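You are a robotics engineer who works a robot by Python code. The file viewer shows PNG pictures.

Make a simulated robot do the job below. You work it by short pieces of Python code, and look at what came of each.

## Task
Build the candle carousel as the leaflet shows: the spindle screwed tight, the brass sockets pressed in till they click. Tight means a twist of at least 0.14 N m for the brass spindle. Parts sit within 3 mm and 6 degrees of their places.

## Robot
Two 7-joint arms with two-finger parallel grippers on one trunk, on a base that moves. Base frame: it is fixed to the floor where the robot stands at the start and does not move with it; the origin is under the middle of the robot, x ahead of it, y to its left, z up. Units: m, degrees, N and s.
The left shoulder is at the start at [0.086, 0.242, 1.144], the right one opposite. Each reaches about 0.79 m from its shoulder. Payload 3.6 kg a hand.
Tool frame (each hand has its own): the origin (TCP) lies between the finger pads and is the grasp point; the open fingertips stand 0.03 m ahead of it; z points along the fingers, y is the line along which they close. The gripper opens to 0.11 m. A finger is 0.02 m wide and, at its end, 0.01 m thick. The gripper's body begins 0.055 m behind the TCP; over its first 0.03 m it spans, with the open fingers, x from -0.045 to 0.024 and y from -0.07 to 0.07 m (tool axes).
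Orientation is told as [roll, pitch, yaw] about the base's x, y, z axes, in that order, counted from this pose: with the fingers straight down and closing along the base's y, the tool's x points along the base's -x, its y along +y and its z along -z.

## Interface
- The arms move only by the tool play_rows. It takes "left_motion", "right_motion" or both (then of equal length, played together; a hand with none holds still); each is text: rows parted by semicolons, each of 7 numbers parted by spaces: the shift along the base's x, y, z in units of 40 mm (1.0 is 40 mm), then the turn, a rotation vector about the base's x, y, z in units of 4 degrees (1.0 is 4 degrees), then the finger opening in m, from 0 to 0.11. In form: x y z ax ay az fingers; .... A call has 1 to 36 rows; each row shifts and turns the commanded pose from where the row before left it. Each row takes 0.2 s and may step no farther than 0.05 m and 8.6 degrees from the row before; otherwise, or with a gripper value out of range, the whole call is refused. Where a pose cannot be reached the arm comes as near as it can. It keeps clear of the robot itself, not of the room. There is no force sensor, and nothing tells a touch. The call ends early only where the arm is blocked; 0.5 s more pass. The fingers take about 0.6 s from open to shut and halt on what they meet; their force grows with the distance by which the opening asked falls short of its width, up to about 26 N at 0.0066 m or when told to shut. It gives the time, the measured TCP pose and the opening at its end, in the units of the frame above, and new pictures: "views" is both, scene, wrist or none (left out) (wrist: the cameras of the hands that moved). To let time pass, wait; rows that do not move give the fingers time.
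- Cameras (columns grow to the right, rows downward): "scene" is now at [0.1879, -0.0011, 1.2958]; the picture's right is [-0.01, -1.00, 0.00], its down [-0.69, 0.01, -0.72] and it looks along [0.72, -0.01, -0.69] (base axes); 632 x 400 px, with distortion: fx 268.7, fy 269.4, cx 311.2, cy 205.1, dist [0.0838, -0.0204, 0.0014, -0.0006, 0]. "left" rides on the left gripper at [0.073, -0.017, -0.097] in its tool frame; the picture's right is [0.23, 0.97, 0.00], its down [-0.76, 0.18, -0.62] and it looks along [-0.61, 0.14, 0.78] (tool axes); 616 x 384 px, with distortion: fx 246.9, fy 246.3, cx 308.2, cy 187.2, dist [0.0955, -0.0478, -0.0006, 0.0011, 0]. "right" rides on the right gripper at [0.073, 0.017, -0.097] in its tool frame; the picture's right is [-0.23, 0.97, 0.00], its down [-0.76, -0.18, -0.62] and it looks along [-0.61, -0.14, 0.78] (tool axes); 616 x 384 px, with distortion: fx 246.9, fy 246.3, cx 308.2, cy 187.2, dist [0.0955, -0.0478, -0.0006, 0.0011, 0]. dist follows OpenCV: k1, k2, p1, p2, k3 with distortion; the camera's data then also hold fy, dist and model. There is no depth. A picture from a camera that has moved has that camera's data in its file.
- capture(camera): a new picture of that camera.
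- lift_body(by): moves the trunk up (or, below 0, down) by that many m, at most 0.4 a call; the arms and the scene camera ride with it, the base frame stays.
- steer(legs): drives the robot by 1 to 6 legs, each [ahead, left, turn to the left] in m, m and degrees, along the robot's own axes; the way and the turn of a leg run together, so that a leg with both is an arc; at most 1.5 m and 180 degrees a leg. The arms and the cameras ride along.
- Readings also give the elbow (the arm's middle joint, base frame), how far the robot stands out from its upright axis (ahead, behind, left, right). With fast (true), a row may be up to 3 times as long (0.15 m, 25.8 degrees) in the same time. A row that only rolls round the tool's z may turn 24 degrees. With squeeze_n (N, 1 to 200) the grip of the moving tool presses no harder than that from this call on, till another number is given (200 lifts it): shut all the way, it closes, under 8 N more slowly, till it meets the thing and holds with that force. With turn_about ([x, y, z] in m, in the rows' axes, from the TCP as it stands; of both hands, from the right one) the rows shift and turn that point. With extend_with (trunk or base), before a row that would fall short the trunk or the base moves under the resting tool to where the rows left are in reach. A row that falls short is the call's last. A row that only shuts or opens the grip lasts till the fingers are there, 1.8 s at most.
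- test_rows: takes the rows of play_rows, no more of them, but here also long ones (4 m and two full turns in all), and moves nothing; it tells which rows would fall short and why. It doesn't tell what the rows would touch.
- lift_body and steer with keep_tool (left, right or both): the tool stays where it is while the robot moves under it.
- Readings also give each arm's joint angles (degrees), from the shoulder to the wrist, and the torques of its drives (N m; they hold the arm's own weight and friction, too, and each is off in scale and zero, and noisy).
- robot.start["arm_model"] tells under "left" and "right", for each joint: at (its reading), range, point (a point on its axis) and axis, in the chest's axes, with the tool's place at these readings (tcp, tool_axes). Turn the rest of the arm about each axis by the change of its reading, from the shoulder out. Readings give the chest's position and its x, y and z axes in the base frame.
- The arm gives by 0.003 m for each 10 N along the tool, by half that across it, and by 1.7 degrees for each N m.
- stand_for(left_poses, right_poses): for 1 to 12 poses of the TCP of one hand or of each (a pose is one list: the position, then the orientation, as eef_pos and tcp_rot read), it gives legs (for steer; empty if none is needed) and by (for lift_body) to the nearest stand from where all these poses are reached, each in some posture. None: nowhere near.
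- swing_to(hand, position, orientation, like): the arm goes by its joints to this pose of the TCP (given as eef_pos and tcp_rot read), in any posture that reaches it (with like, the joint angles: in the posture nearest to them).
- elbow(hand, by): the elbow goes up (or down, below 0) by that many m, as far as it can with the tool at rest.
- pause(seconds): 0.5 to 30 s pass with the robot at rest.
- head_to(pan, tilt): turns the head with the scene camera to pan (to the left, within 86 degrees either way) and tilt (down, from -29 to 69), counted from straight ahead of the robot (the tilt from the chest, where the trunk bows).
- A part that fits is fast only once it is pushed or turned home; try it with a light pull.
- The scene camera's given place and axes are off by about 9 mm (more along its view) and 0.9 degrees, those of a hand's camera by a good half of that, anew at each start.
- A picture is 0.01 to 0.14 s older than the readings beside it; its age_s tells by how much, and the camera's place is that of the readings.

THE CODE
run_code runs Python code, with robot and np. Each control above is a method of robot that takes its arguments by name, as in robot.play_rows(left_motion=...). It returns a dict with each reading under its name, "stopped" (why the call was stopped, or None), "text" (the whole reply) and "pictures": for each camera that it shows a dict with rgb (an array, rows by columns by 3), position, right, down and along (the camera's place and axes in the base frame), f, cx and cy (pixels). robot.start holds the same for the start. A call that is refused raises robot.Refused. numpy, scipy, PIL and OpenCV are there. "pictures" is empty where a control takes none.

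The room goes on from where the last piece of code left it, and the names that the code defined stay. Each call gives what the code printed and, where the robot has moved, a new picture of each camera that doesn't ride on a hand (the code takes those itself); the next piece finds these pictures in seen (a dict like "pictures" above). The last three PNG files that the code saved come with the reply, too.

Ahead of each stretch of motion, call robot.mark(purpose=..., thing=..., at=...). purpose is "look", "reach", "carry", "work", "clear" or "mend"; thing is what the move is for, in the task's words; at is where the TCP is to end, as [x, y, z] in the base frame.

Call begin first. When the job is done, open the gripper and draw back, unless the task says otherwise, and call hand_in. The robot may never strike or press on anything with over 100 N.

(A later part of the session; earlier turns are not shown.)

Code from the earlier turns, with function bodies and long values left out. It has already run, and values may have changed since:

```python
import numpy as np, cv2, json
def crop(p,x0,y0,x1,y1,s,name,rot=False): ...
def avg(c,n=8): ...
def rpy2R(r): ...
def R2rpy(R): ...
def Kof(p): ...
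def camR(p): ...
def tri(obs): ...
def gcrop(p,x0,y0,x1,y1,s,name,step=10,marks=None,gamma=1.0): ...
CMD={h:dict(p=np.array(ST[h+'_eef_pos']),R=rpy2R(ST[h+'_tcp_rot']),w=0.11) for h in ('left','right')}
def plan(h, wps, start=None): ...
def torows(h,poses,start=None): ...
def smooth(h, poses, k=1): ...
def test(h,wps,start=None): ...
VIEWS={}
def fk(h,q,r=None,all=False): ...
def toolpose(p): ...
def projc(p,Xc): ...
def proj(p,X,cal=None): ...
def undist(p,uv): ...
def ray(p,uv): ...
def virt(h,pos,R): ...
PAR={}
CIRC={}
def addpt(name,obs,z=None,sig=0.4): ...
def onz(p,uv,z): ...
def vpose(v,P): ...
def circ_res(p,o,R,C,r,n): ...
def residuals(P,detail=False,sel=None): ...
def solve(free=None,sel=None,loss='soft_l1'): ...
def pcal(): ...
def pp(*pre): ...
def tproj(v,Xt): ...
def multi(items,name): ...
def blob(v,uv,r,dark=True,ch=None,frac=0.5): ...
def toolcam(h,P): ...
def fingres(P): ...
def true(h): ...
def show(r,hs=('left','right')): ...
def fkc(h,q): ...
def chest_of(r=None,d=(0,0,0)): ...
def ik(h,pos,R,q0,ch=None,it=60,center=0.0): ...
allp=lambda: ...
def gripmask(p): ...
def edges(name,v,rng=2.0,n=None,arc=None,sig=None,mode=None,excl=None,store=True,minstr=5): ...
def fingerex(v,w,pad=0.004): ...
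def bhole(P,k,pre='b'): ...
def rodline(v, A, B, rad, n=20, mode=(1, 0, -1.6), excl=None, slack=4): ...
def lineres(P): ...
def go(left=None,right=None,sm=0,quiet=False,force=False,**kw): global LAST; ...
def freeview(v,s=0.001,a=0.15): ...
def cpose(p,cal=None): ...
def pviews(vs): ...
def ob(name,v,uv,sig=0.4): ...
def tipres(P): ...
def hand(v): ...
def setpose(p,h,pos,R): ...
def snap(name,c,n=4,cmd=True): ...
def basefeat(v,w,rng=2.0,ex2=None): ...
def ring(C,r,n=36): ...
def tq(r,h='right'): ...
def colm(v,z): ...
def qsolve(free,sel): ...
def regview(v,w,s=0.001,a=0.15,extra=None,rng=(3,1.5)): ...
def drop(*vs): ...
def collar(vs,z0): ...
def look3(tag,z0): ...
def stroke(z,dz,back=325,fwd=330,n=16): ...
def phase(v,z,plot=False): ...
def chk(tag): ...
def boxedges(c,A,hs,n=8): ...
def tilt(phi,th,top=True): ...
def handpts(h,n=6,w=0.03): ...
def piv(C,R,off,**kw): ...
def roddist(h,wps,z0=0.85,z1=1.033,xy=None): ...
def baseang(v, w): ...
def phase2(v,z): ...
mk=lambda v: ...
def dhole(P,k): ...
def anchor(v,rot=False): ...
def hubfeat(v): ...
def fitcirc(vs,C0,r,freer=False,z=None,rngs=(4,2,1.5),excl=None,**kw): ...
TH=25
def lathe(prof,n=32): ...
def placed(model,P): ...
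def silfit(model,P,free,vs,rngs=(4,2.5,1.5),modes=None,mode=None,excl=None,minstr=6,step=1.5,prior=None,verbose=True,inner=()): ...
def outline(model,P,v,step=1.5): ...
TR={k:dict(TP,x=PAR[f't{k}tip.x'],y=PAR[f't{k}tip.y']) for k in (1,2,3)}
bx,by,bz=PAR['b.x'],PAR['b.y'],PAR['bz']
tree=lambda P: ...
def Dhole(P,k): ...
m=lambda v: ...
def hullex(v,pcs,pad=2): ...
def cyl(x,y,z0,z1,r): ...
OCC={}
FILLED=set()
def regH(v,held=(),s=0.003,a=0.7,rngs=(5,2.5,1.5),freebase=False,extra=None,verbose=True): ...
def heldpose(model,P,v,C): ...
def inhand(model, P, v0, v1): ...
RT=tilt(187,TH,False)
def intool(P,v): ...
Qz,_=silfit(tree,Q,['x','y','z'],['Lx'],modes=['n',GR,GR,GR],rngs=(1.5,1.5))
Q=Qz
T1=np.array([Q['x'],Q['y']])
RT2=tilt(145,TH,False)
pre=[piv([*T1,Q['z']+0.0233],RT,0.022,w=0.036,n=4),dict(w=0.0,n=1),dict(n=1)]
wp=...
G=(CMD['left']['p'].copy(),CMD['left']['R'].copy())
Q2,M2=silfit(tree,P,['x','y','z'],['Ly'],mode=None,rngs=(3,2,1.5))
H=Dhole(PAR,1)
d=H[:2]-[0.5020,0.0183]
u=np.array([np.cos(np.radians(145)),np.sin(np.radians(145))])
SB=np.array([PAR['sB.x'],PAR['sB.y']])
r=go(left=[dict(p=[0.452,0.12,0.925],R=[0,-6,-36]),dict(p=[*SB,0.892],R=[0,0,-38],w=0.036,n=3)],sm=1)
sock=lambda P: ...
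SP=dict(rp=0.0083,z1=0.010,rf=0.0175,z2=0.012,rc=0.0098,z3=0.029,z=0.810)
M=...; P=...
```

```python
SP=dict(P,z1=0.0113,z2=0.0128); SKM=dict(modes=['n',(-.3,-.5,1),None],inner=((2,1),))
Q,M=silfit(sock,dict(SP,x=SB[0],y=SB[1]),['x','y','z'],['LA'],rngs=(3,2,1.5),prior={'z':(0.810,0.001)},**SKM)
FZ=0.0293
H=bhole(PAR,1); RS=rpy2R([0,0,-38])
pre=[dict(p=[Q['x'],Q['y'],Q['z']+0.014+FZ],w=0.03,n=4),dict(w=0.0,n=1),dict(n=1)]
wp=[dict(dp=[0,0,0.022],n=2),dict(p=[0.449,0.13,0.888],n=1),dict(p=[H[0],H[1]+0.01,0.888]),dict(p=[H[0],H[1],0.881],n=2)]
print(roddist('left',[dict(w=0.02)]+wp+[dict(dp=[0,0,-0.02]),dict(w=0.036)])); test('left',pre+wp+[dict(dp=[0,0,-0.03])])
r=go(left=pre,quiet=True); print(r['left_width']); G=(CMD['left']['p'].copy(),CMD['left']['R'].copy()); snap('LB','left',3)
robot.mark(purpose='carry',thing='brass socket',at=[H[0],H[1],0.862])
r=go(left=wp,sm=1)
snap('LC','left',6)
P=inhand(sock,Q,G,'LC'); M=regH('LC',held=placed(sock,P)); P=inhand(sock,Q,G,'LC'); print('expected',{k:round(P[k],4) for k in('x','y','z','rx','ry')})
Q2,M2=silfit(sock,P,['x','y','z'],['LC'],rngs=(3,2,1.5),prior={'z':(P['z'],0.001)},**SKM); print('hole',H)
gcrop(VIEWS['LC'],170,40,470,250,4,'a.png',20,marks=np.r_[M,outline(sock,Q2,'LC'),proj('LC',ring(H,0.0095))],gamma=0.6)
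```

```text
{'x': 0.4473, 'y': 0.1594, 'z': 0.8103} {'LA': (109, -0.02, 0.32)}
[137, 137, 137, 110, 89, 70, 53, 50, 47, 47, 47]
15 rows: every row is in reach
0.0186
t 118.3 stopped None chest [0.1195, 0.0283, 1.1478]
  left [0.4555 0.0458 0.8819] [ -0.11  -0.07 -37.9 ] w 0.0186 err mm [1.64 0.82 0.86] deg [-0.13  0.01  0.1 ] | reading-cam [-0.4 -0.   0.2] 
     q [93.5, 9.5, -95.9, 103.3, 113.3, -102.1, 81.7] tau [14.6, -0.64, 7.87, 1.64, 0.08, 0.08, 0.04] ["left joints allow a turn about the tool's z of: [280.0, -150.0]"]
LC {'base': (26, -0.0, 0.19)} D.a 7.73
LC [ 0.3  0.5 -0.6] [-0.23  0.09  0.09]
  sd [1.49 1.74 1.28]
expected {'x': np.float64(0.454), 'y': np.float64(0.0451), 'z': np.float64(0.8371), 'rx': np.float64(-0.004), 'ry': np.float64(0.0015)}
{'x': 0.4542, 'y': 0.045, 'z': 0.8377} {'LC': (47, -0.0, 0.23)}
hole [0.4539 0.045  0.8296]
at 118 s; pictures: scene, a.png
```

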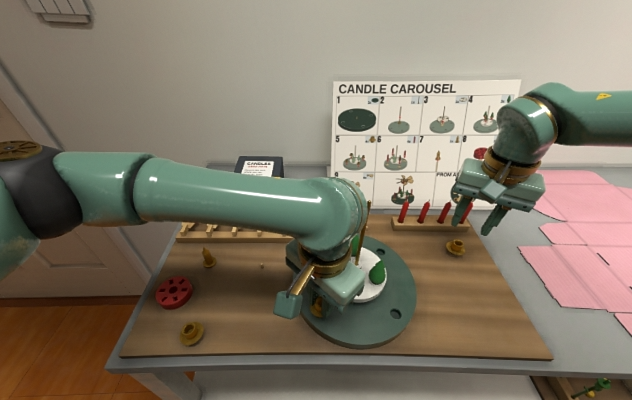

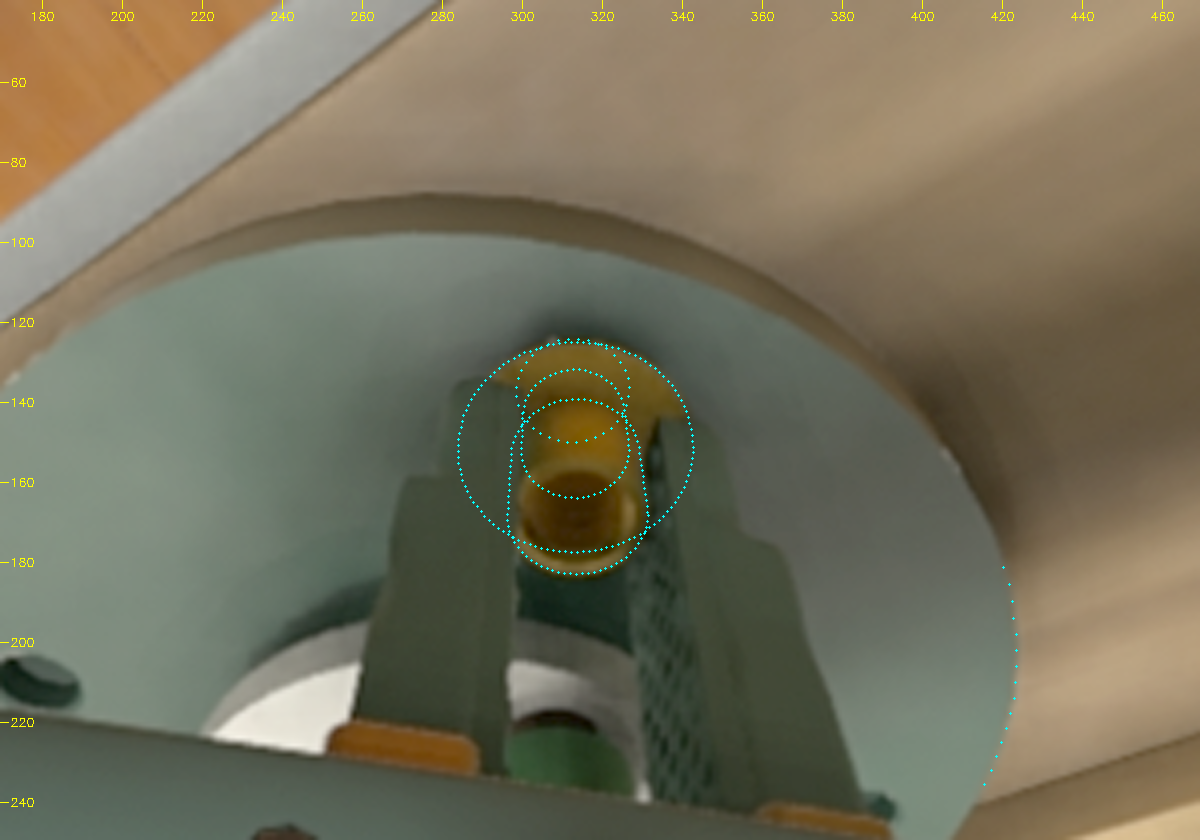

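```python
def fingerex(v,w,pad=0.004):
    p=VIEWS[v]
    if p['cam']=='scene': return None
    o,R=toolcam(p['cam'],PAR); hulls=[]
    for sy in(-1,1):
        for seg in (((0.0293+pad,0.0105),(0.008,0.0105)),((0.008+pad,0.0155),(-0.06,0.021))):
            X=[[sx*(0.0097+(0.0293-z)*0.035+pad),sy*y,z] for sx in(-1,1) for z,t in seg for y in(w/2-pad+0.0005,w/2+t+pad)]
            hulls.append(cv2.convexHull(projc(p,(np.array(X)-o)@R).astype(np.float32)))
    A,B=((122,212),(510,269)) if p['cam']=='left' else ((115,268),(540,202))
    return lambda q:q[1]>A[1]+(q[0]-A[0])*(B[1]-A[1])/(B[0]-A[0])-3 or any(cv2.pointPolygonTest(h,(float(q[0]),float(q[1])),False)>=0 for h in hulls)
CIRC['basen']=CIRC['base']; PAR['b.z0']=0.8105; CIRC['baseb']=lambda P:([P['b.x'],P['b.y'],P['b.z0']],P['b.R'])
def nearrim(held):
    def f(v,g):
        o,_=vpose(v,PAR); d=np.hypot(o[0]-PAR['b.x'],o[1]-PAR['b.y'])
        if d<PAR['b.R']+0.02: return
        fe=fingerex(v,VIEWS[v].get('w',0.11),0.003) or (lambda q:False); e1=hullex(v,list(held)+[V for x in OCC.values() for V in x]); lim=np.degrees(np.arccos(PAR['b.R']/d))-12
        edges('basen',v,rng=min(g,3),n=160,arc=(0,lim),excl=lambda q:fe(q) or e1(q),mode=(0,-0.5,-0.5),minstr=5)
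    return f
M=regH('LC',held=placed(sock,Q2),extra=nearrim(placed(sock,Q2)),rngs=(2.5,1.5))
P=inhand(sock,Q,G,'LC'); Q2,M2=silfit(sock,P,['x','y','z'],['LC'],rngs=(3,2,1.5),prior={'z':(P['z'],0.001)},**SKM); print('hole',H)
gcrop(VIEWS['LC'],130,70,470,250,4,'a.png',20,marks=np.r_[M,proj('LC',np.r_[ring([bx,by,bz],PAR['b.R'],200),ring([bx,by,0.8105],PAR['b.R'],200),ring(bhole(PAR,2),0.0095),ring([bx,by,0.8585],PAR['d.R'],90)])],gamma=0.6)
```

```text
LC {'base': (30, -0.02, 0.18), 'B2': (19, -0.2, 0.45), 'basen': (31, 0.01, 0.15)} D.a 7.73
LC [1.1 0.4 0.6] [ 0.13  0.16 -0.36]
  sd [0.49 0.76 0.51]
{'x': 0.4547, 'y': 0.0453, 'z': 0.838} {'LC': (50, -0.01, 0.21)}
hole [0.4539 0.045  0.8296]
at 118 s; pictures: a.png
```

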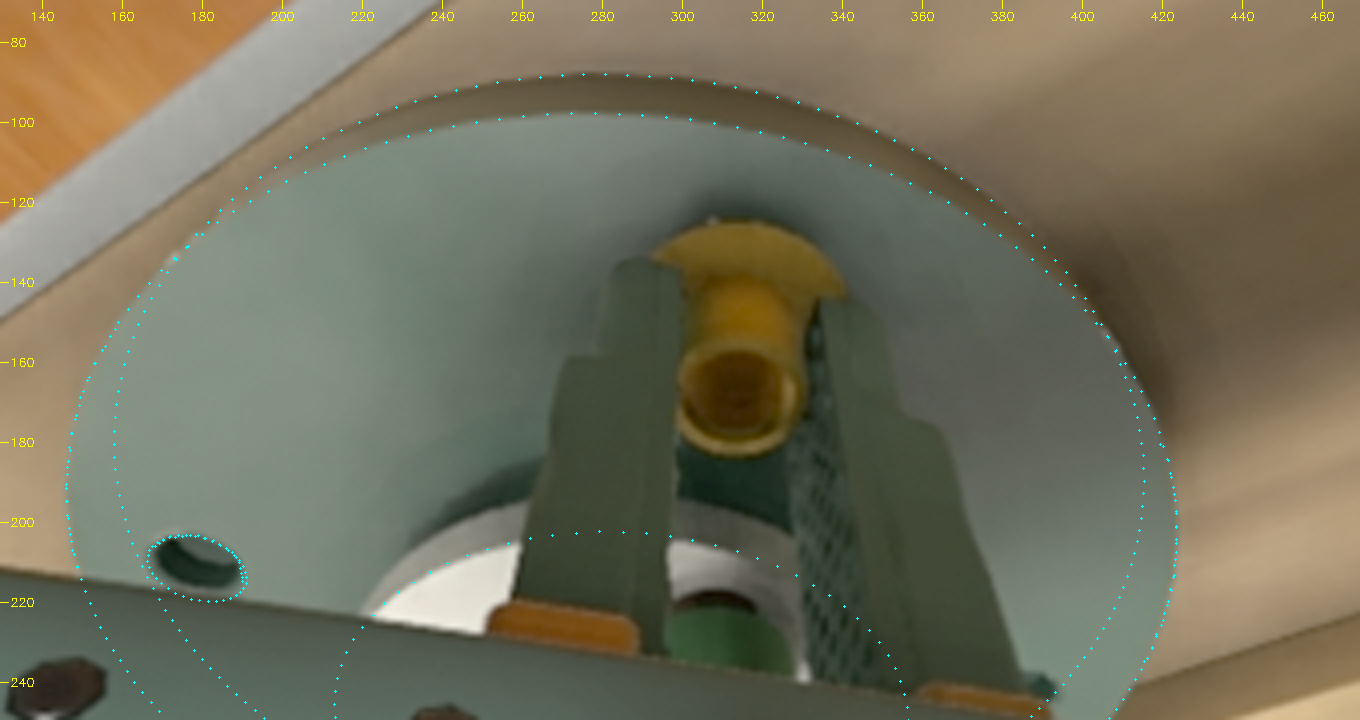

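```python
anchor('LC'); HT=(Q2,hand('LC')); d=H[:2]-[Q2['x'],Q2['y']]; FILLED.add('B1')
r=go(left=[dict(dp=[d[0],d[1],-0.005],n=2),dict(dp=[0,0,-0.0105],n=3)],quiet=True)
robot.mark(purpose='work',thing='brass socket',at=[H[0],H[1],0.861])
r=go(left=[dict(dp=[0,0,-0.0102],n=4)])
def sockstate(v,h,held):
    snap(v,h,4); P=inhand(sock,held[0],held[1],v); pcs=placed(sock,P)
    regH(v,held=pcs,extra=nearrim(pcs),s=0.005,rngs=(8,4,2.5,1.5),verbose=False); P=inhand(sock,held[0],held[1],v)
    Q,_=silfit(sock,P,['x','y','z'],[v],rngs=(3,2,1.5),prior={'x':(P['x'],0.0005),'y':(P['y'],0.0005)},verbose=False,**SKM)
    t,R=hand(v); print(v,'hand-cmd',((t-CMD[h]['p'])*1000).round(2),'socket',round(Q['x'],4),round(Q['y'],4),'flange underside over base mm',round((Q['z']+Q['z1']-bz)*1000,2),'in tool',intool(Q,v),'(was',((np.array([held[0]['x'],held[0]['y'],held[0]['z']])-held[1][0])@held[1][1]*1000).round(2),')')
    return Q
Q3=sockstate('LD','left',HT)
gcrop(VIEWS['LD'],130,70,470,250,4,'a.png',20,marks=proj('LD',np.r_[ring([bx,by,bz],PAR['b.R'],200),ring([bx,by,0.8105],PAR['b.R'],200),ring(bhole(PAR,2),0.0095)]),gamma=0.6)
```

```text
anchor left [ 0.83  0.43 -0.24] [-0.09  0.25 -0.26]
t 120.5 stopped None chest [0.1192, 0.0292, 1.1481]
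  left [0.4543 0.0459 0.865 ] [  0.14  -0.14 -37.91] w 0.0186 err mm [0.34 0.73 9.96] deg [ 0.02 -0.2   0.09] | reading-cam [-1.1 -0.2  0.1] 
     q [91.3, 9.4, -96.9, 102.6, 110.2, -100.9, 80.9] tau [7.47, -1.71, 1.77, 0.85, 0.02, 0.58, -0.01] ["left joints allow a turn about the tool's z of: [270.0, -100.0]"]
LD hand-cmd [-0.51  0.2   8.34] socket 0.4567 0.0443 flange underside over base mm -4.43 in tool [-3.07  1.19 49.55] (was [-0.15  0.03 42.72] )
at 121 s; pictures: scene, a.png
```

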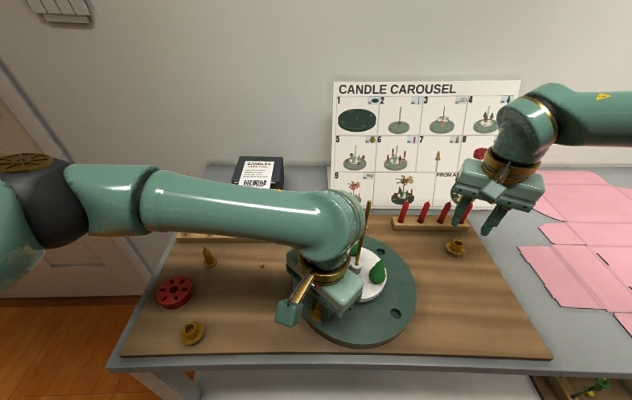

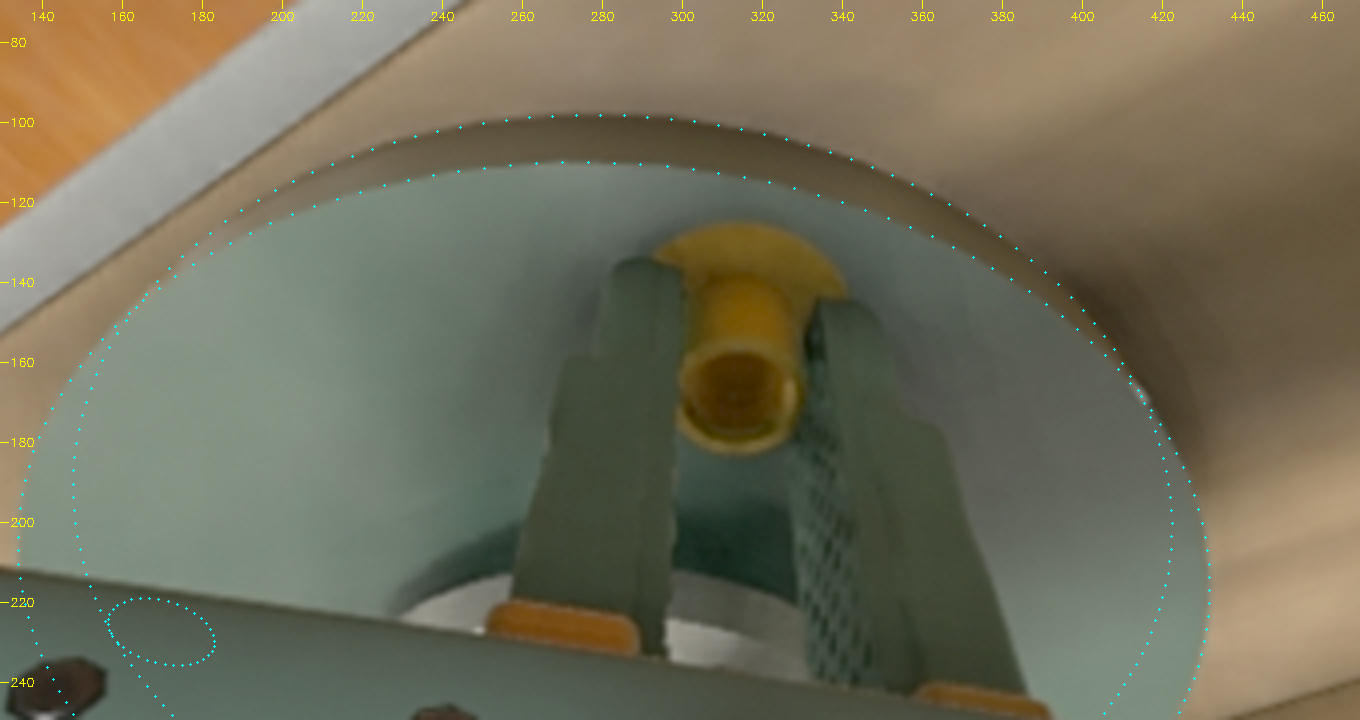

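```python
def sockstate(v,h,held):
    snap(v,h,4); P=inhand(sock,held[0],held[1],v); pcs=placed(sock,P)
    for rr in ((8,4,2.5),(2.5,1.5)):
        regH(v,held=pcs,extra=nearrim(pcs),s=0.005,a=0.4,rngs=rr,verbose=False); P=inhand(sock,held[0],held[1],v); pcs=placed(sock,P)
    Q,_=silfit(sock,P,['z'],[v],rngs=(2,1.5),verbose=False,**SKM)
    t,R=hand(v); print(v,'hand-cmd',((t-CMD[h]['p'])*1000).round(2),'hand z',round(t[2],4),'socket',round(Q['x'],4),round(Q['y'],4),'flange underside over base mm',round((Q['z']+Q['z1']-bz)*1000,2),'slid in hand mm',round((Q['z']-P['z'])*1000,2))
    return Q
Q3=sockstate('LD','left',HT)
r=go(left=[dict(dp=[0,0,-0.005],n=3)])
Q3=sockstate('LE','left',HT)
multi([('LD',250,80,380,200,5,dict(gamma=0.7)),('LE',250,80,380,200,5,dict(gamma=0.7))],'a.png')
```

```text
LD hand-cmd [-0.57  0.24  8.34] hand z 0.8634 socket 0.4537 0.0452 flange underside over base mm 2.55 slid in hand mm 0.16
t 121.4 stopped None chest [0.1167, 0.0288, 1.1488]
  left [0.4543 0.0458 0.865 ] [  0.17  -0.25 -37.91] w 0.0186 err mm [ 0.33  0.66 14.92] deg [-0.03 -0.3   0.09] | reading-cam [-1.2 -0.1 -0.1] 
     q [91.2, 9.3, -96.9, 102.5, 110.1, -100.9, 80.8] tau [2.51, -1.84, -2.32, -0.64, -0.09, 0.79, -0.14] ["left joints allow a turn about the tool's z of: [270.0, -100.0]"]
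LE hand-cmd [-0.57  0.27 13.34] hand z 0.8634 socket 0.4536 0.0453 flange underside over base mm 2.53 slid in hand mm 0.14
at 121 s; pictures: scene, a.png
```

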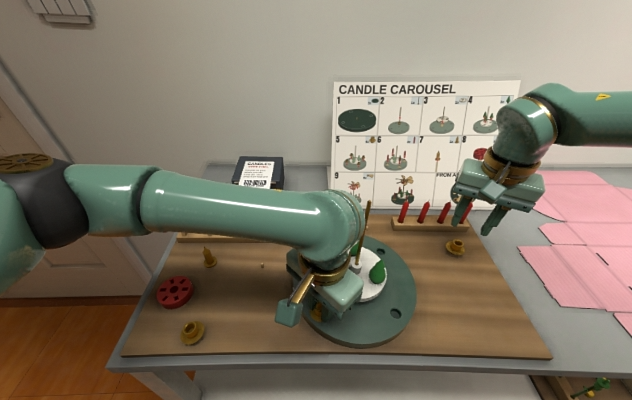

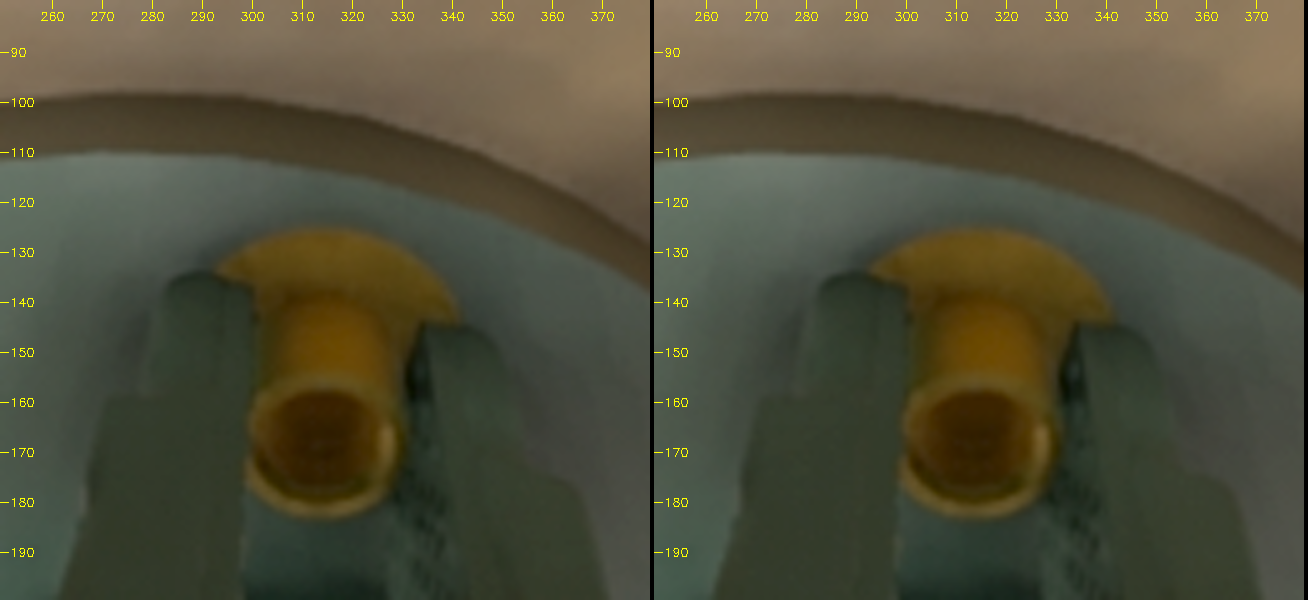

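```python
r=go(left=[dict(dp=[0,0,0.012],n=2),dict(dp=[0,0,0.0038],n=2)])
Q3=sockstate('LF','left',HT)
its=[]
for v,k in (('Rj2',0),('Lp',0),('Lw',3)):
    if v=='Lw': regH(v,verbose=False)
    C=bhole(PAR,k); c=proj(v,C)[0]
    its.append((v,c[0]-25,c[1]-22,c[0]+25,c[1]+22,10,dict(gamma=0.5,marks=proj(v,np.r_[ring(C,0.0095),ring(C-[0,0,0.009],0.0084)]))))
multi(its,'a.png')
```

```text
t 122.4 stopped None chest [0.1205, 0.0279, 1.1476]
  left [0.4547 0.0455 0.8651] [ -0.02  -0.01 -37.93] w 0.0186 err mm [ 0.79  0.33 -0.75] deg [-0.02  0.01  0.07] | reading-cam [-1.3  0.1 -0. ] 
     q [91.7, 9.4, -97.1, 102.8, 110.6, -100.8, 81.0] tau [16.72, -0.72, 9.81, 2.5, 0.44, 0.14, -0.04] ["left joints allow a turn about the tool's z of: [280.0, -140.0]"]
LF hand-cmd [-0.45  0.15 -2.54] hand z 0.8633 socket 0.4536 0.0452 flange underside over base mm 2.55 slid in hand mm 0.23
at 122 s; pictures: scene, a.png
```

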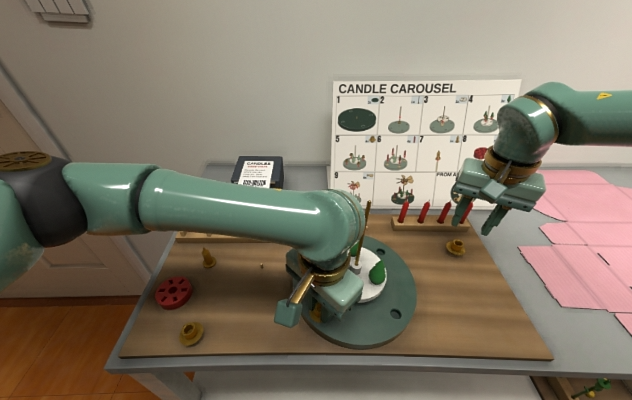

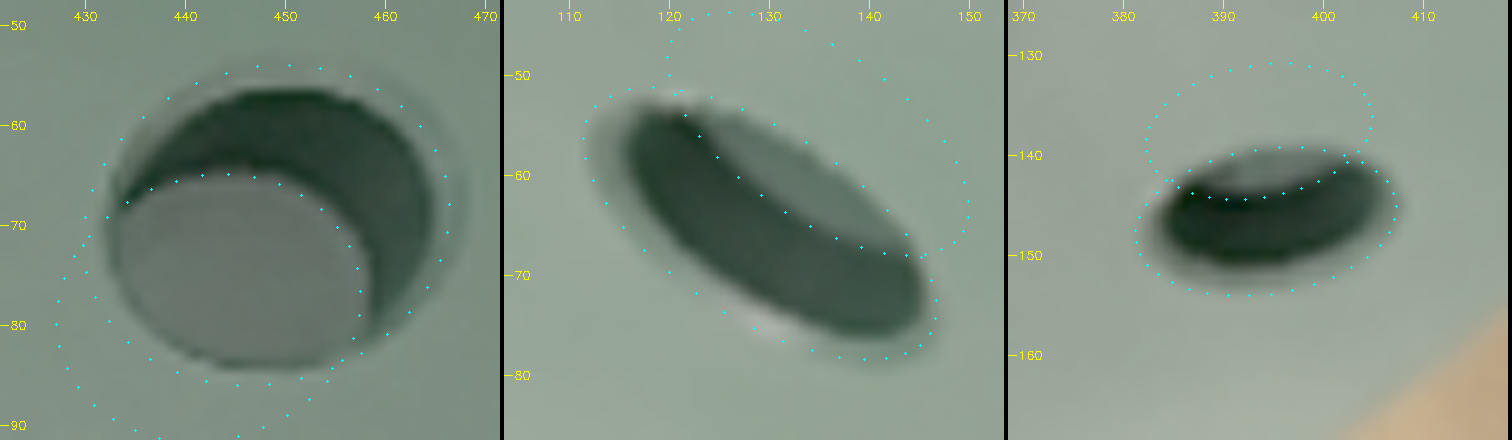

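```python
SEAT=0.8208
OCC['sNL']=placed(sock,dict(SP,x=H[0],y=H[1],z=SEAT))
robot.mark(purpose='clear',thing='brass socket',at=[H[0],H[1],0.892])
r=go(left=[dict(dp=[0,0,-0.0015],w=0.032,n=1),dict(dp=[0,0,0.028],n=2)],quiet=True)
SA_=np.array([PAR['sA.x'],PAR['sA.y']])
robot.mark(purpose='reach',thing='brass socket',at=[*SA_,0.854])
r=go(left=[dict(p=[0.445,0.075,0.905],n=1),dict(p=[SA_[0]+0.005,SA_[1]-0.02,0.90],R=[0,0,-48],w=0.036),dict(p=[*SA_,0.888],R=[0,0,-50],n=2)],sm=1)
snap('LG','left',5); snap('SG','scene',6)
Q,M=silfit(sock,dict(SP,x=SA_[0],y=SA_[1]),['x','y','z'],['LG'],rngs=(4,2,1.5),prior={'z':(0.810,0.0015)},**SKM)
multi([('LG',250,70,380,190,5,dict(gamma=0.7,marks=outline(sock,Q,'LG'))),('SG',295,285,345,335,12,dict(gamma=0.7,marks=outline(sock,dict(SP,x=H[0],y=H[1],z=SEAT),'SG')))],'a.png')
```

```text
t 125.5 stopped None chest [0.1198, 0.0277, 1.1473]
  left [0.4015 0.2496 0.8908] [  0.02  -0.03 -50.07] w 0.0365 err mm [0.79 0.74 2.84] deg [-0.   -0.03 -0.07] | reading-cam [-0.4 -1.6  0.2] 
     q [92.1, 50.7, -94.5, 132.1, 110.8, -103.3, 57.6] tau [11.5, 0.49, 6.42, 1.57, 0.02, -0.11, 0.01] ["left joints allow a turn about the tool's z of: [260.0, -120.0]"]
{'x': 0.4011, 'y': 0.2496, 'z': 0.8099} {'LG': (122, 0.0, 0.27)}
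at 125 s; pictures: scene, a.png
```

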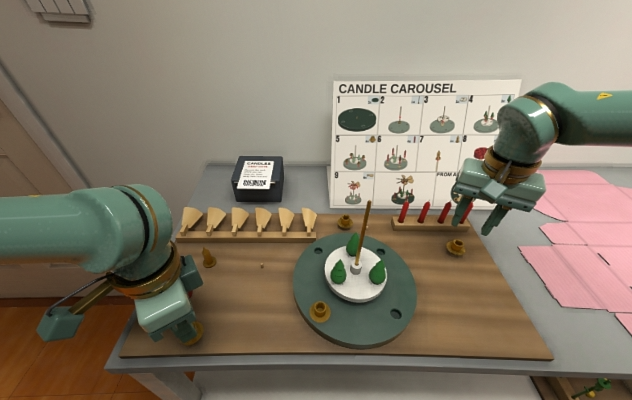

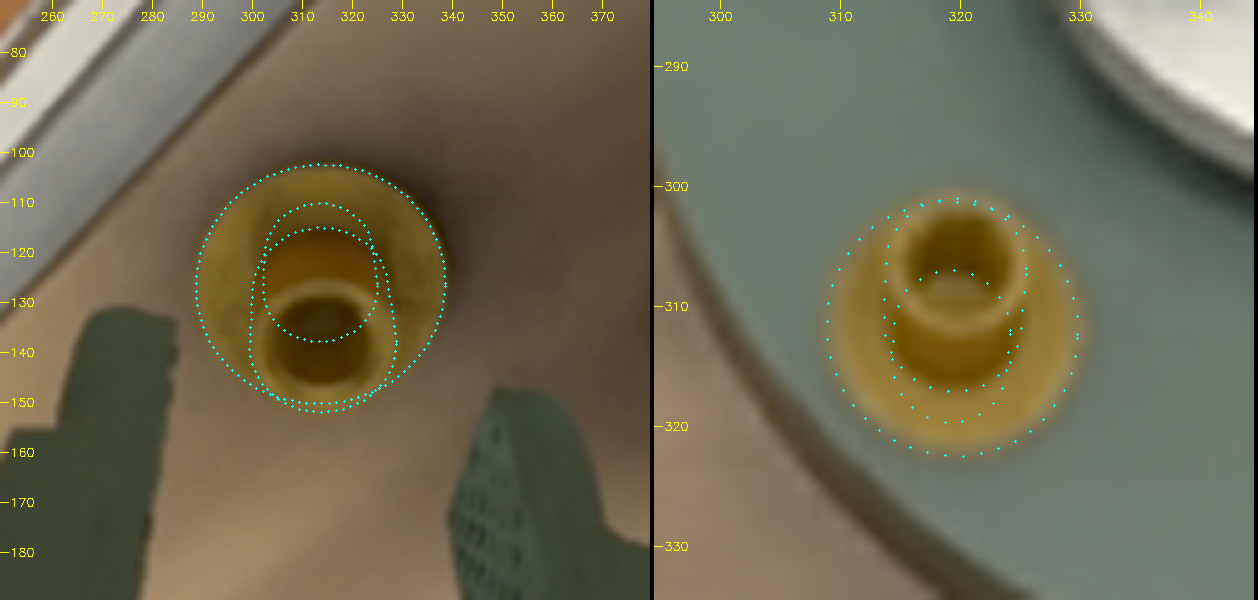

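```python
for k in range(4): CIRC[f'F{k}']=lambda P,k=k:(bhole(P,k)*[1,1,0]+[0,0,SEAT+0.0125],0.018)
DONE={1}
def nearrim(held):
    def f(v,g):
        o,_=vpose(v,PAR); d=np.hypot(o[0]-PAR['b.x'],o[1]-PAR['b.y'])
        fe=fingerex(v,VIEWS[v].get('w',0.11),0.003) or (lambda q:False)
        for k in DONE:
            C=bhole(PAR,k)
            if ((C-o)@vpose(v,PAR)[1])[2]<0.03: continue
            e2=hullex(v,list(held)+[V for n,x in OCC.items() if not n.startswith('s') for V in x]+cyl(C[0],C[1],0.834,0.8502,0.0098)+cyl(bx,by,0.847,0.859,PAR['d.R']))
            edges(f'F{k}',v,rng=g,arc=(0,130),excl=lambda q:fe(q) or e2(q),mode=(-1,0,0.8),minstr=10,sig=0.5)
        if d<PAR['b.R']+0.02: return
        e1=hullex(v,list(held)+[V for x in OCC.values() for V in x]); lim=np.degrees(np.arccos(PAR['b.R']/d))-12
        edges('basen',v,rng=min(g,3),n=160,arc=(0,lim),excl=lambda q:fe(q) or e1(q),mode=(0,-0.5,-0.5),minstr=5)
    return f
def hover(v,h,Q,G,H):
    snap(v,h,6); P=inhand(sock,Q,G,v); pcs=placed(sock,P)
    M=regH(v,held=pcs,extra=nearrim(pcs),s=0.002,a=0.4); P=inhand(sock,Q,G,v); print('expected',{k:round(float(P[k]),4) for k in('x','y','z','rx','ry')})
    Q2,M2=silfit(sock,P,['x','y'],[v],rngs=(3,2,1.5),**SKM); print('hole',H,'to go mm',((H[:2]-[Q2['x'],Q2['y']])*1000).round(2))
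    gcrop(VIEWS[v],110,50,520,250,3,'a.png',20,marks=np.r_[M,outline(sock,Q2,v),proj(v,ring(H,0.0095))],gamma=0.6); anchor(v); return Q2
H=bhole(PAR,0); RS=rpy2R([0,0,-105])
pre=[dict(p=[Q['x'],Q['y'],Q['z']+0.014+FZ],w=0.03,n=4),dict(w=0.0,n=1),dict(n=1)]
wp=[dict(dp=[0,0,0.025],n=2),dict(p=[0.42,0.23,0.895],R=[0,0,-56],n=1),dict(p=[H[0]-0.012,H[1]+0.018,0.893],R=[0,0,-102]),dict(p=[H[0],H[1],0.881],R=RS,n=2)]
print(roddist('left',[dict(w=0.02)]+wp+[dict(dp=[0,0,-0.02]),dict(w=0.036)])); test('left',pre+wp+[dict(dp=[0,0,-0.03])])
r=go(left=pre,quiet=True); print(r['left_width']); G=(CMD['left']['p'].copy(),CMD['left']['R'].copy())
robot.mark(purpose='carry',thing='brass socket',at=[H[0],H[1],0.863])
r=go(left=wp,sm=1)
Q2=hover('LH','left',Q,G,H)
```

```text
[240, 240, 240, 216, 189, 163, 137, 112, 89, 69, 53, 46, 41, 41, 41]
19 rows: every row is in reach
0.0182
t 130.3 stopped None chest [0.1205, 0.0279, 1.1495]
  left [0.5836 0.0608 0.8831] [  -0.26   -0.31 -105.22] w 0.0 err mm [0.41 0.27 2.13] deg [-0.24  0.34 -0.22] | reading-cam [-0.4 -0.1 -1. ] 
     q [87.0, 3.3, -83.2, 70.8, 111.7, -111.1, -9.2] tau [16.75, -1.16, 6.97, 2.26, -0.06, 0.04, 0.0] ["left joints allow a turn about the tool's z of: [170.0, -210.0]"]
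LH {'base': (32, -0.02, 0.23), 'F1': (65, -0.06, 0.2), 'basen': (26, -0.02, 0.24)} D.a 7.73
LH [0.3 1.5 0.7] [-0.09  0.44  0.37]
  sd [0.38 0.48 0.35]
expected {'x': 0.5828, 'y': 0.0619, 'z': 0.8385, 'rx': -0.0015, 'ry': 0.0077}
{'x': 0.5828, 'y': 0.0619} {}
hole [0.5832 0.0605 0.8296] to go mm [ 0.32 -1.32]
anchor left [0.02 1.39 0.78] [-0.09  0.44  0.37]
at 130 s; pictures: scene, a.png
```

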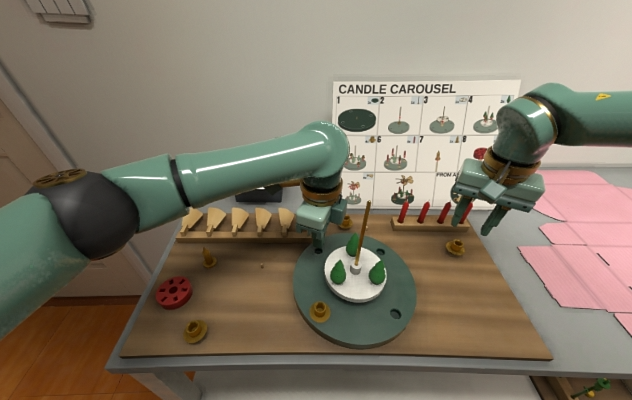

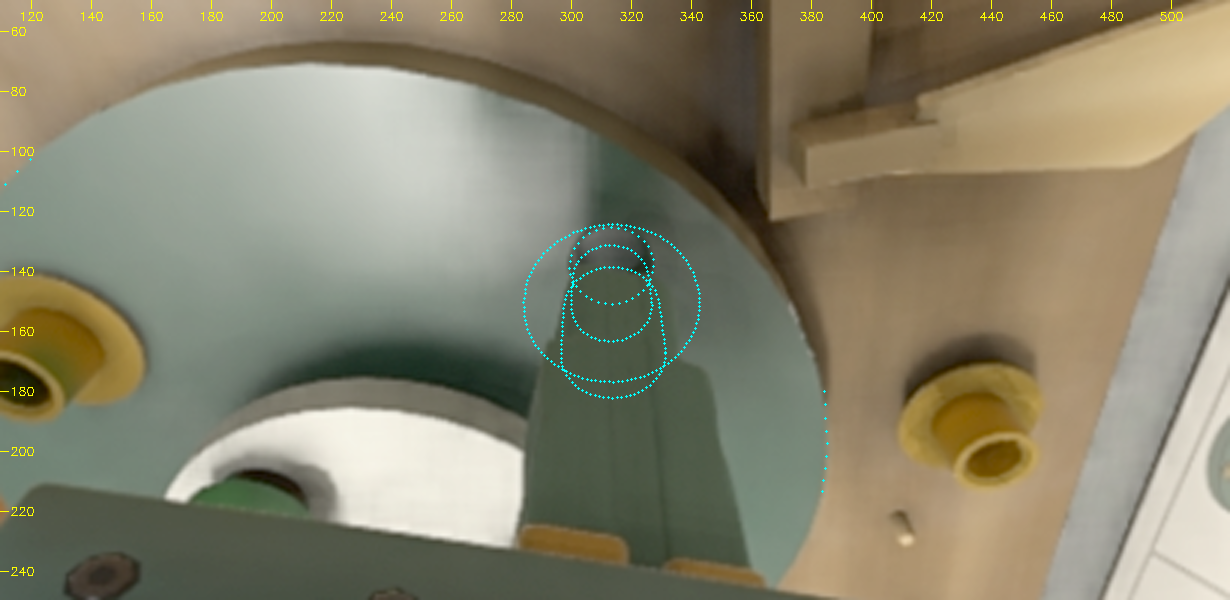

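```python
snap('SH','scene',8); regview('SH',0,extra=hubfeat); drop('SH')
QA,_=silfit(sock,dict(SP,x=SA_[0]+0.002,y=SA_[1]-0.005),['x','y'],['SH'],rngs=(3,2,1.5),**SKM)
QA0,_=silfit(sock,dict(SP,x=SA_[0],y=SA_[1]),['x','y'],['S2'],rngs=(3,2,1.5),**SKM)
multi([('S2',170,310,220,355,12,dict(gamma=0.7,marks=outline(sock,QA0,'S2'))),('SH',170,310,220,355,12,dict(gamma=0.7,marks=outline(sock,QA,'SH')))],'a.png')
multi([('LB',260,100,370,210,7,dict(gamma=0.6)),('LC',260,100,370,210,7,dict(gamma=0.6))],'b.png')
```

```text
{'x': 0.4047, 'y': 0.2459} {'SH': (50, 0.18, 0.42)}
{'x': 0.4016, 'y': 0.25} {'S2': (52, 0.26, 0.45)}
at 130 s; pictures: a.png, b.png
```

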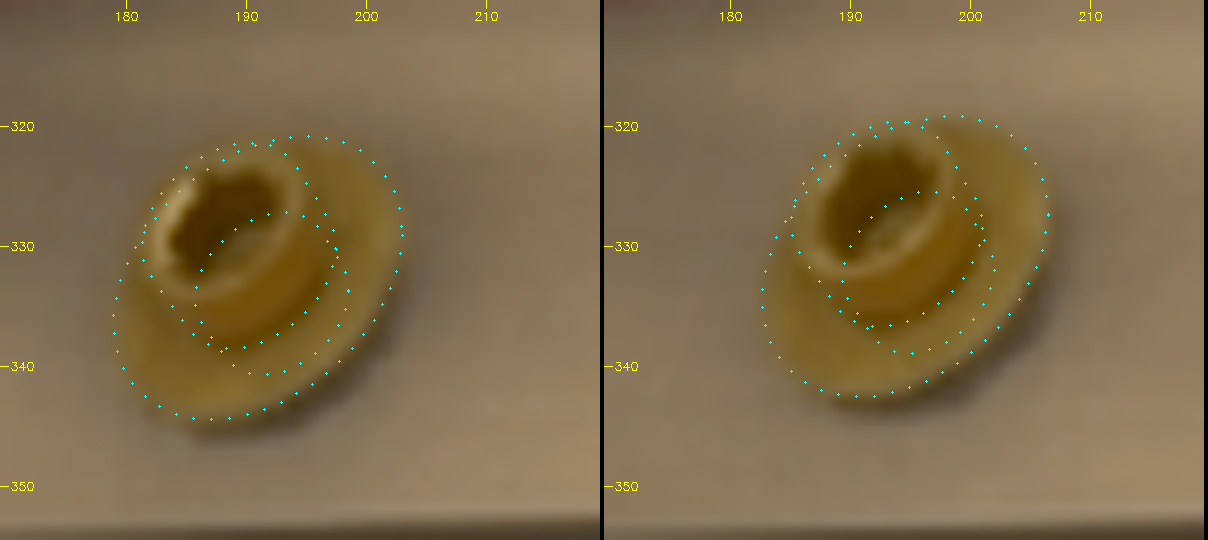

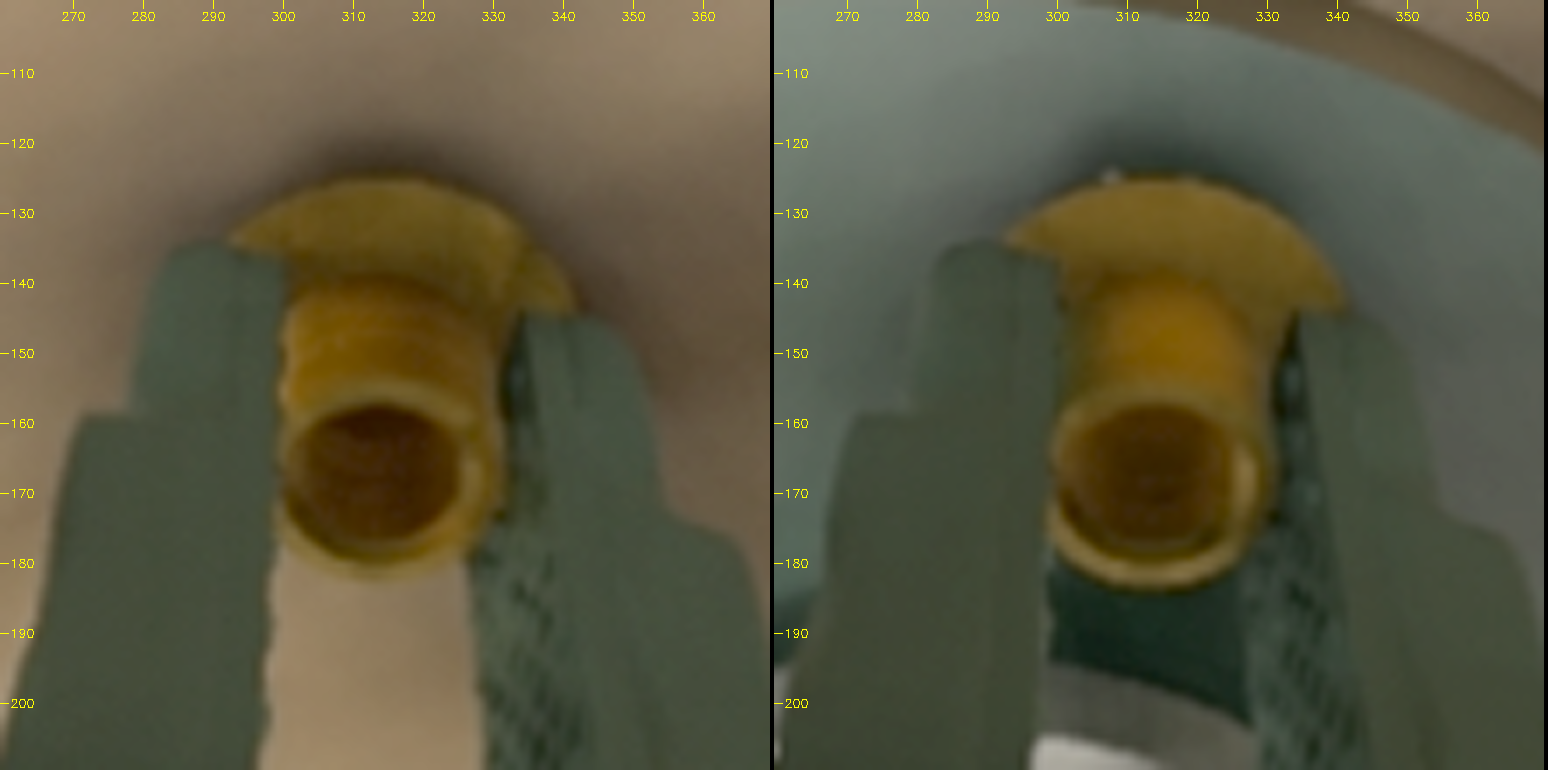

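```python
SA_=np.array([0.4042,0.2455])
robot.mark(purpose='mend',thing='brass socket',at=[*SA_,0.854])
r=go(left=[dict(p=[H[0]-0.015,H[1]+0.02,0.895],R=[0,0,-100],w=0.01,n=1),dict(p=[SA_[0]+0.012,SA_[1]-0.015,0.897],R=[0,0,-54],w=0.036),dict(p=[*SA_,0.882],R=[0,0,-50],n=2)],sm=1)
snap('LI','left',5)
Q,M=silfit(sock,dict(SP,x=SA_[0],y=SA_[1]),['x','y','z'],['LI'],rngs=(4,2,1.5),prior={'z':(0.810,0.0015)},**SKM)
r=go(left=[dict(p=[Q['x'],Q['y'],Q['z']+0.0145+FZ],w=0.03,n=3)])
snap('LJ','left',3)
Qb,M=silfit(sock,Q,['x','y','z'],['LJ'],rngs=(3,2,1.5),prior={'z':(Q['z'],0.001)},**SKM)
r=go(left=[dict(w=0.0,n=1)])
snap('LK','left',3)
Qc,M=silfit(sock,Qb,['x','y','z'],['LK'],rngs=(3,2,1.5),prior={'z':(Qb['z'],0.001)},**SKM)
multi([('LJ',260,100,370,210,7,dict(gamma=0.6,marks=outline(sock,Qb,'LJ'))),('LK',260,100,370,210,7,dict(gamma=0.6))],'b.png')
```

```text
t 132.6 stopped None chest [0.1195, 0.0278, 1.1476]
  left [0.4036 0.2445 0.8829] [  0.07   0.01 -49.93] w 0.0362 err mm [-0.62 -1.03  0.9 ] deg [ 0.05 -0.04  0.07] | reading-cam [ 0.  -0.2 -0.7] 
     q [91.0, 49.4, -94.6, 131.0, 109.4, -102.9, 57.8] tau [11.22, 0.73, 6.21, 1.49, 0.1, -0.01, -0.02] ["left joints allow a turn about the tool's z of: [260.0, -120.0]"]
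{'x': 0.4047, 'y': 0.2466, 'z': 0.8109} {'LI': (118, -0.03, 0.43)}
t 134.1 stopped None chest [0.1196, 0.0278, 1.1476]
  left [0.4044 0.2455 0.8556] [ -0.01   0.17 -50.08] w 0.03 err mm [-0.34 -1.1   0.84] deg [ 0.12  0.11 -0.08] | reading-cam [ 0.4 -1.   1.1] 
     q [86.8, 49.0, -95.5, 129.1, 104.0, -100.8, 55.8] tau [11.51, 1.41, 6.21, 2.51, 0.1, -0.07, 0.08] ["left joints allow a turn about the tool's z of: [230.0, -120.0]"]
{'x': 0.4061, 'y': 0.2456, 'z': 0.8064} {'LJ': (73, -0.03, 0.74)}
t 134.6 stopped None chest [0.1195, 0.0278, 1.1476]
  left [0.4048 0.2456 0.8554] [ -0.03   0.2  -50.07] w 0.0184 err mm [ 0.1  -1.08  0.69] deg [ 0.13  0.15 -0.07] | reading-cam [ 0.4 -1.   1.1] 
     q [86.8, 49.0, -95.5, 129.0, 104.1, -100.8, 55.7] tau [11.72, 0.46, 6.21, 1.89, 0.02, 0.0, 0.01] ["left joints allow a turn about the tool's z of: [230.0, -120.0]"]
{'x': 0.4079, 'y': 0.2449, 'z': 0.804} {'LK': (26, 0.06, 0.21)}
at 135 s; pictures: scene, b.png
```

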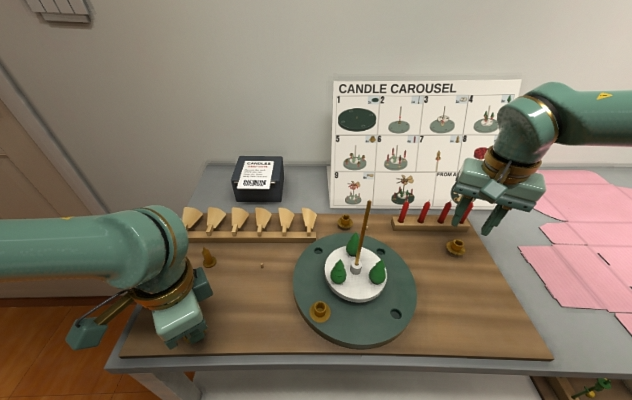

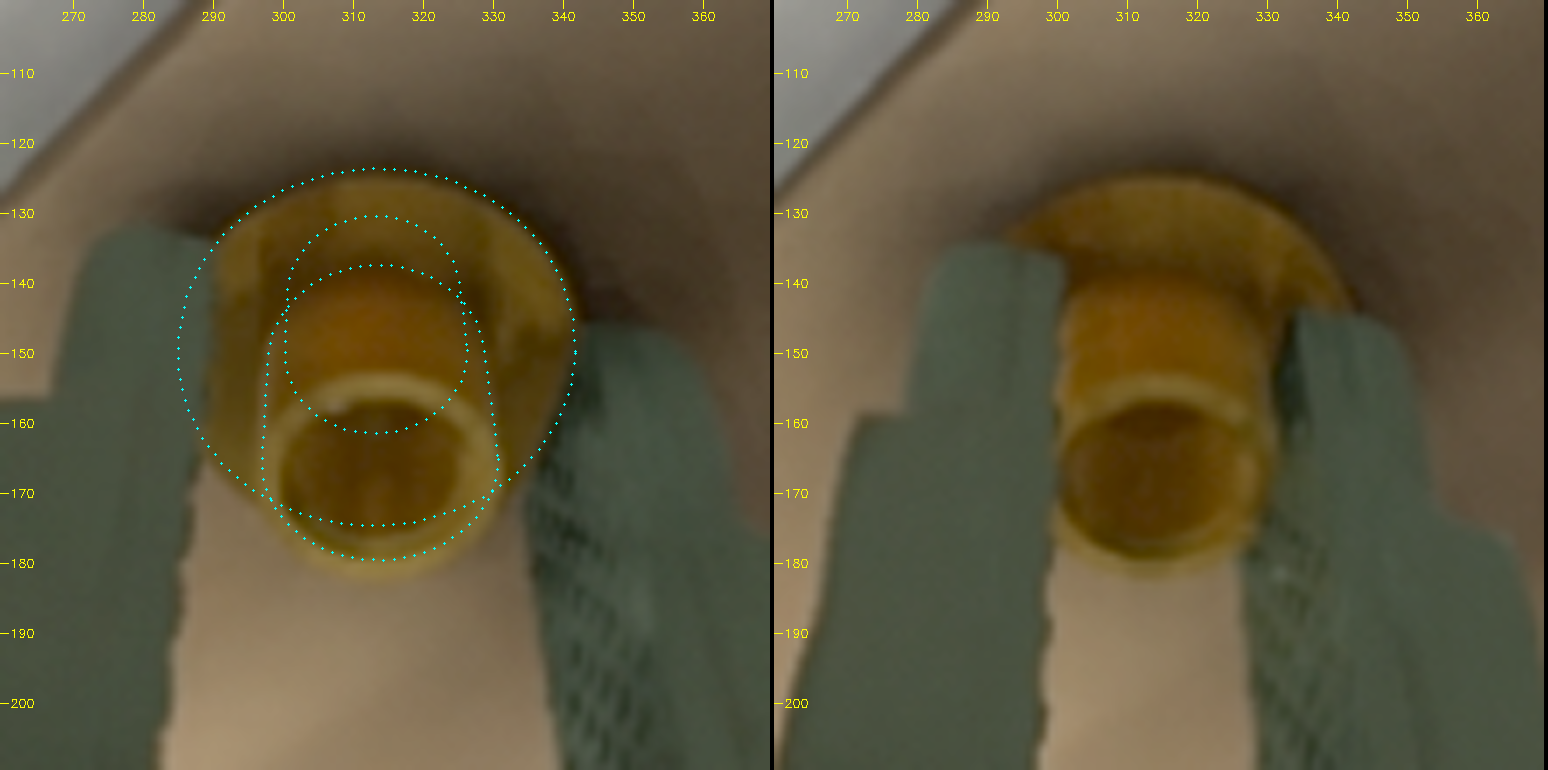

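```python
robot.mark(purpose='carry',thing='brass socket',at=[H[0],H[1],0.863])
def heldsock(h,off=(-0.15e-3,0,43.0e-3)):
    G=(CMD[h]['p'].copy(),CMD[h]['R'].copy()); X=G[0]+G[1]@np.array(off); return dict(SP,x=X[0],y=X[1],z=X[2]),G
Q,G=heldsock('left')
r=go(left=[dict(dp=[0,0,0.006],n=1),dict(dp=[0,0,0.024],n=2)],quiet=True); print(r['left_width']); snap('LL','left',2)
assert r['left_width']>0.017
r=go(left=[dict(p=[0.42,0.23,0.895],R=[0,0,-56],n=1),dict(p=[H[0]-0.012,H[1]+0.018,0.893],R=[0,0,-102]),dict(p=[H[0],H[1],0.881],R=RS,n=2)],sm=1)
Q2=hover('LM','left',Q,G,H)
multi([('LL',260,100,370,210,6,dict(gamma=0.6)),('LM',260,100,370,210,6,dict(gamma=0.6))],'b.png')
```

```text
0.0184
t 138.1 stopped None chest [0.1206, 0.0283, 1.1479]
  left [0.5827 0.061  0.8809] [  -0.03   -0.06 -104.99] w 0.0184 err mm [-0.49  0.47 -0.14] deg [-0.05  0.05  0.01] | reading-cam [-0.5 -0.8  0. ] 
     q [86.9, 3.2, -83.3, 71.1, 111.2, -111.0, -8.7] tau [16.56, -1.13, 7.24, 2.57, -0.09, 0.08, 0.07] ["left joints allow a turn about the tool's z of: [170.0, -210.0]"]
LM {'base': (26, 0.01, 0.21), 'F1': (65, -0.1, 0.16), 'basen': (20, -0.0, 0.2)} D.a 7.73
LM [-0.8 -0.4 -1. ] [0.11 0.32 0.55]
  sd [0.4  0.49 0.41]
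expected {'x': 0.5822, 'y': 0.0603, 'z': 0.8368, 'rx': 0.0019, 'ry': 0.0055}
{'x': 0.5821, 'y': 0.0604} {'LM': (47, 0.0, 0.24)}
hole [0.5832 0.0605 0.8296] to go mm [1.02 0.16]
anchor left [-0.66 -0.22 -1.2 ] [0.11 0.32 0.55]
at 138 s; pictures: scene, a.png, b.png
```

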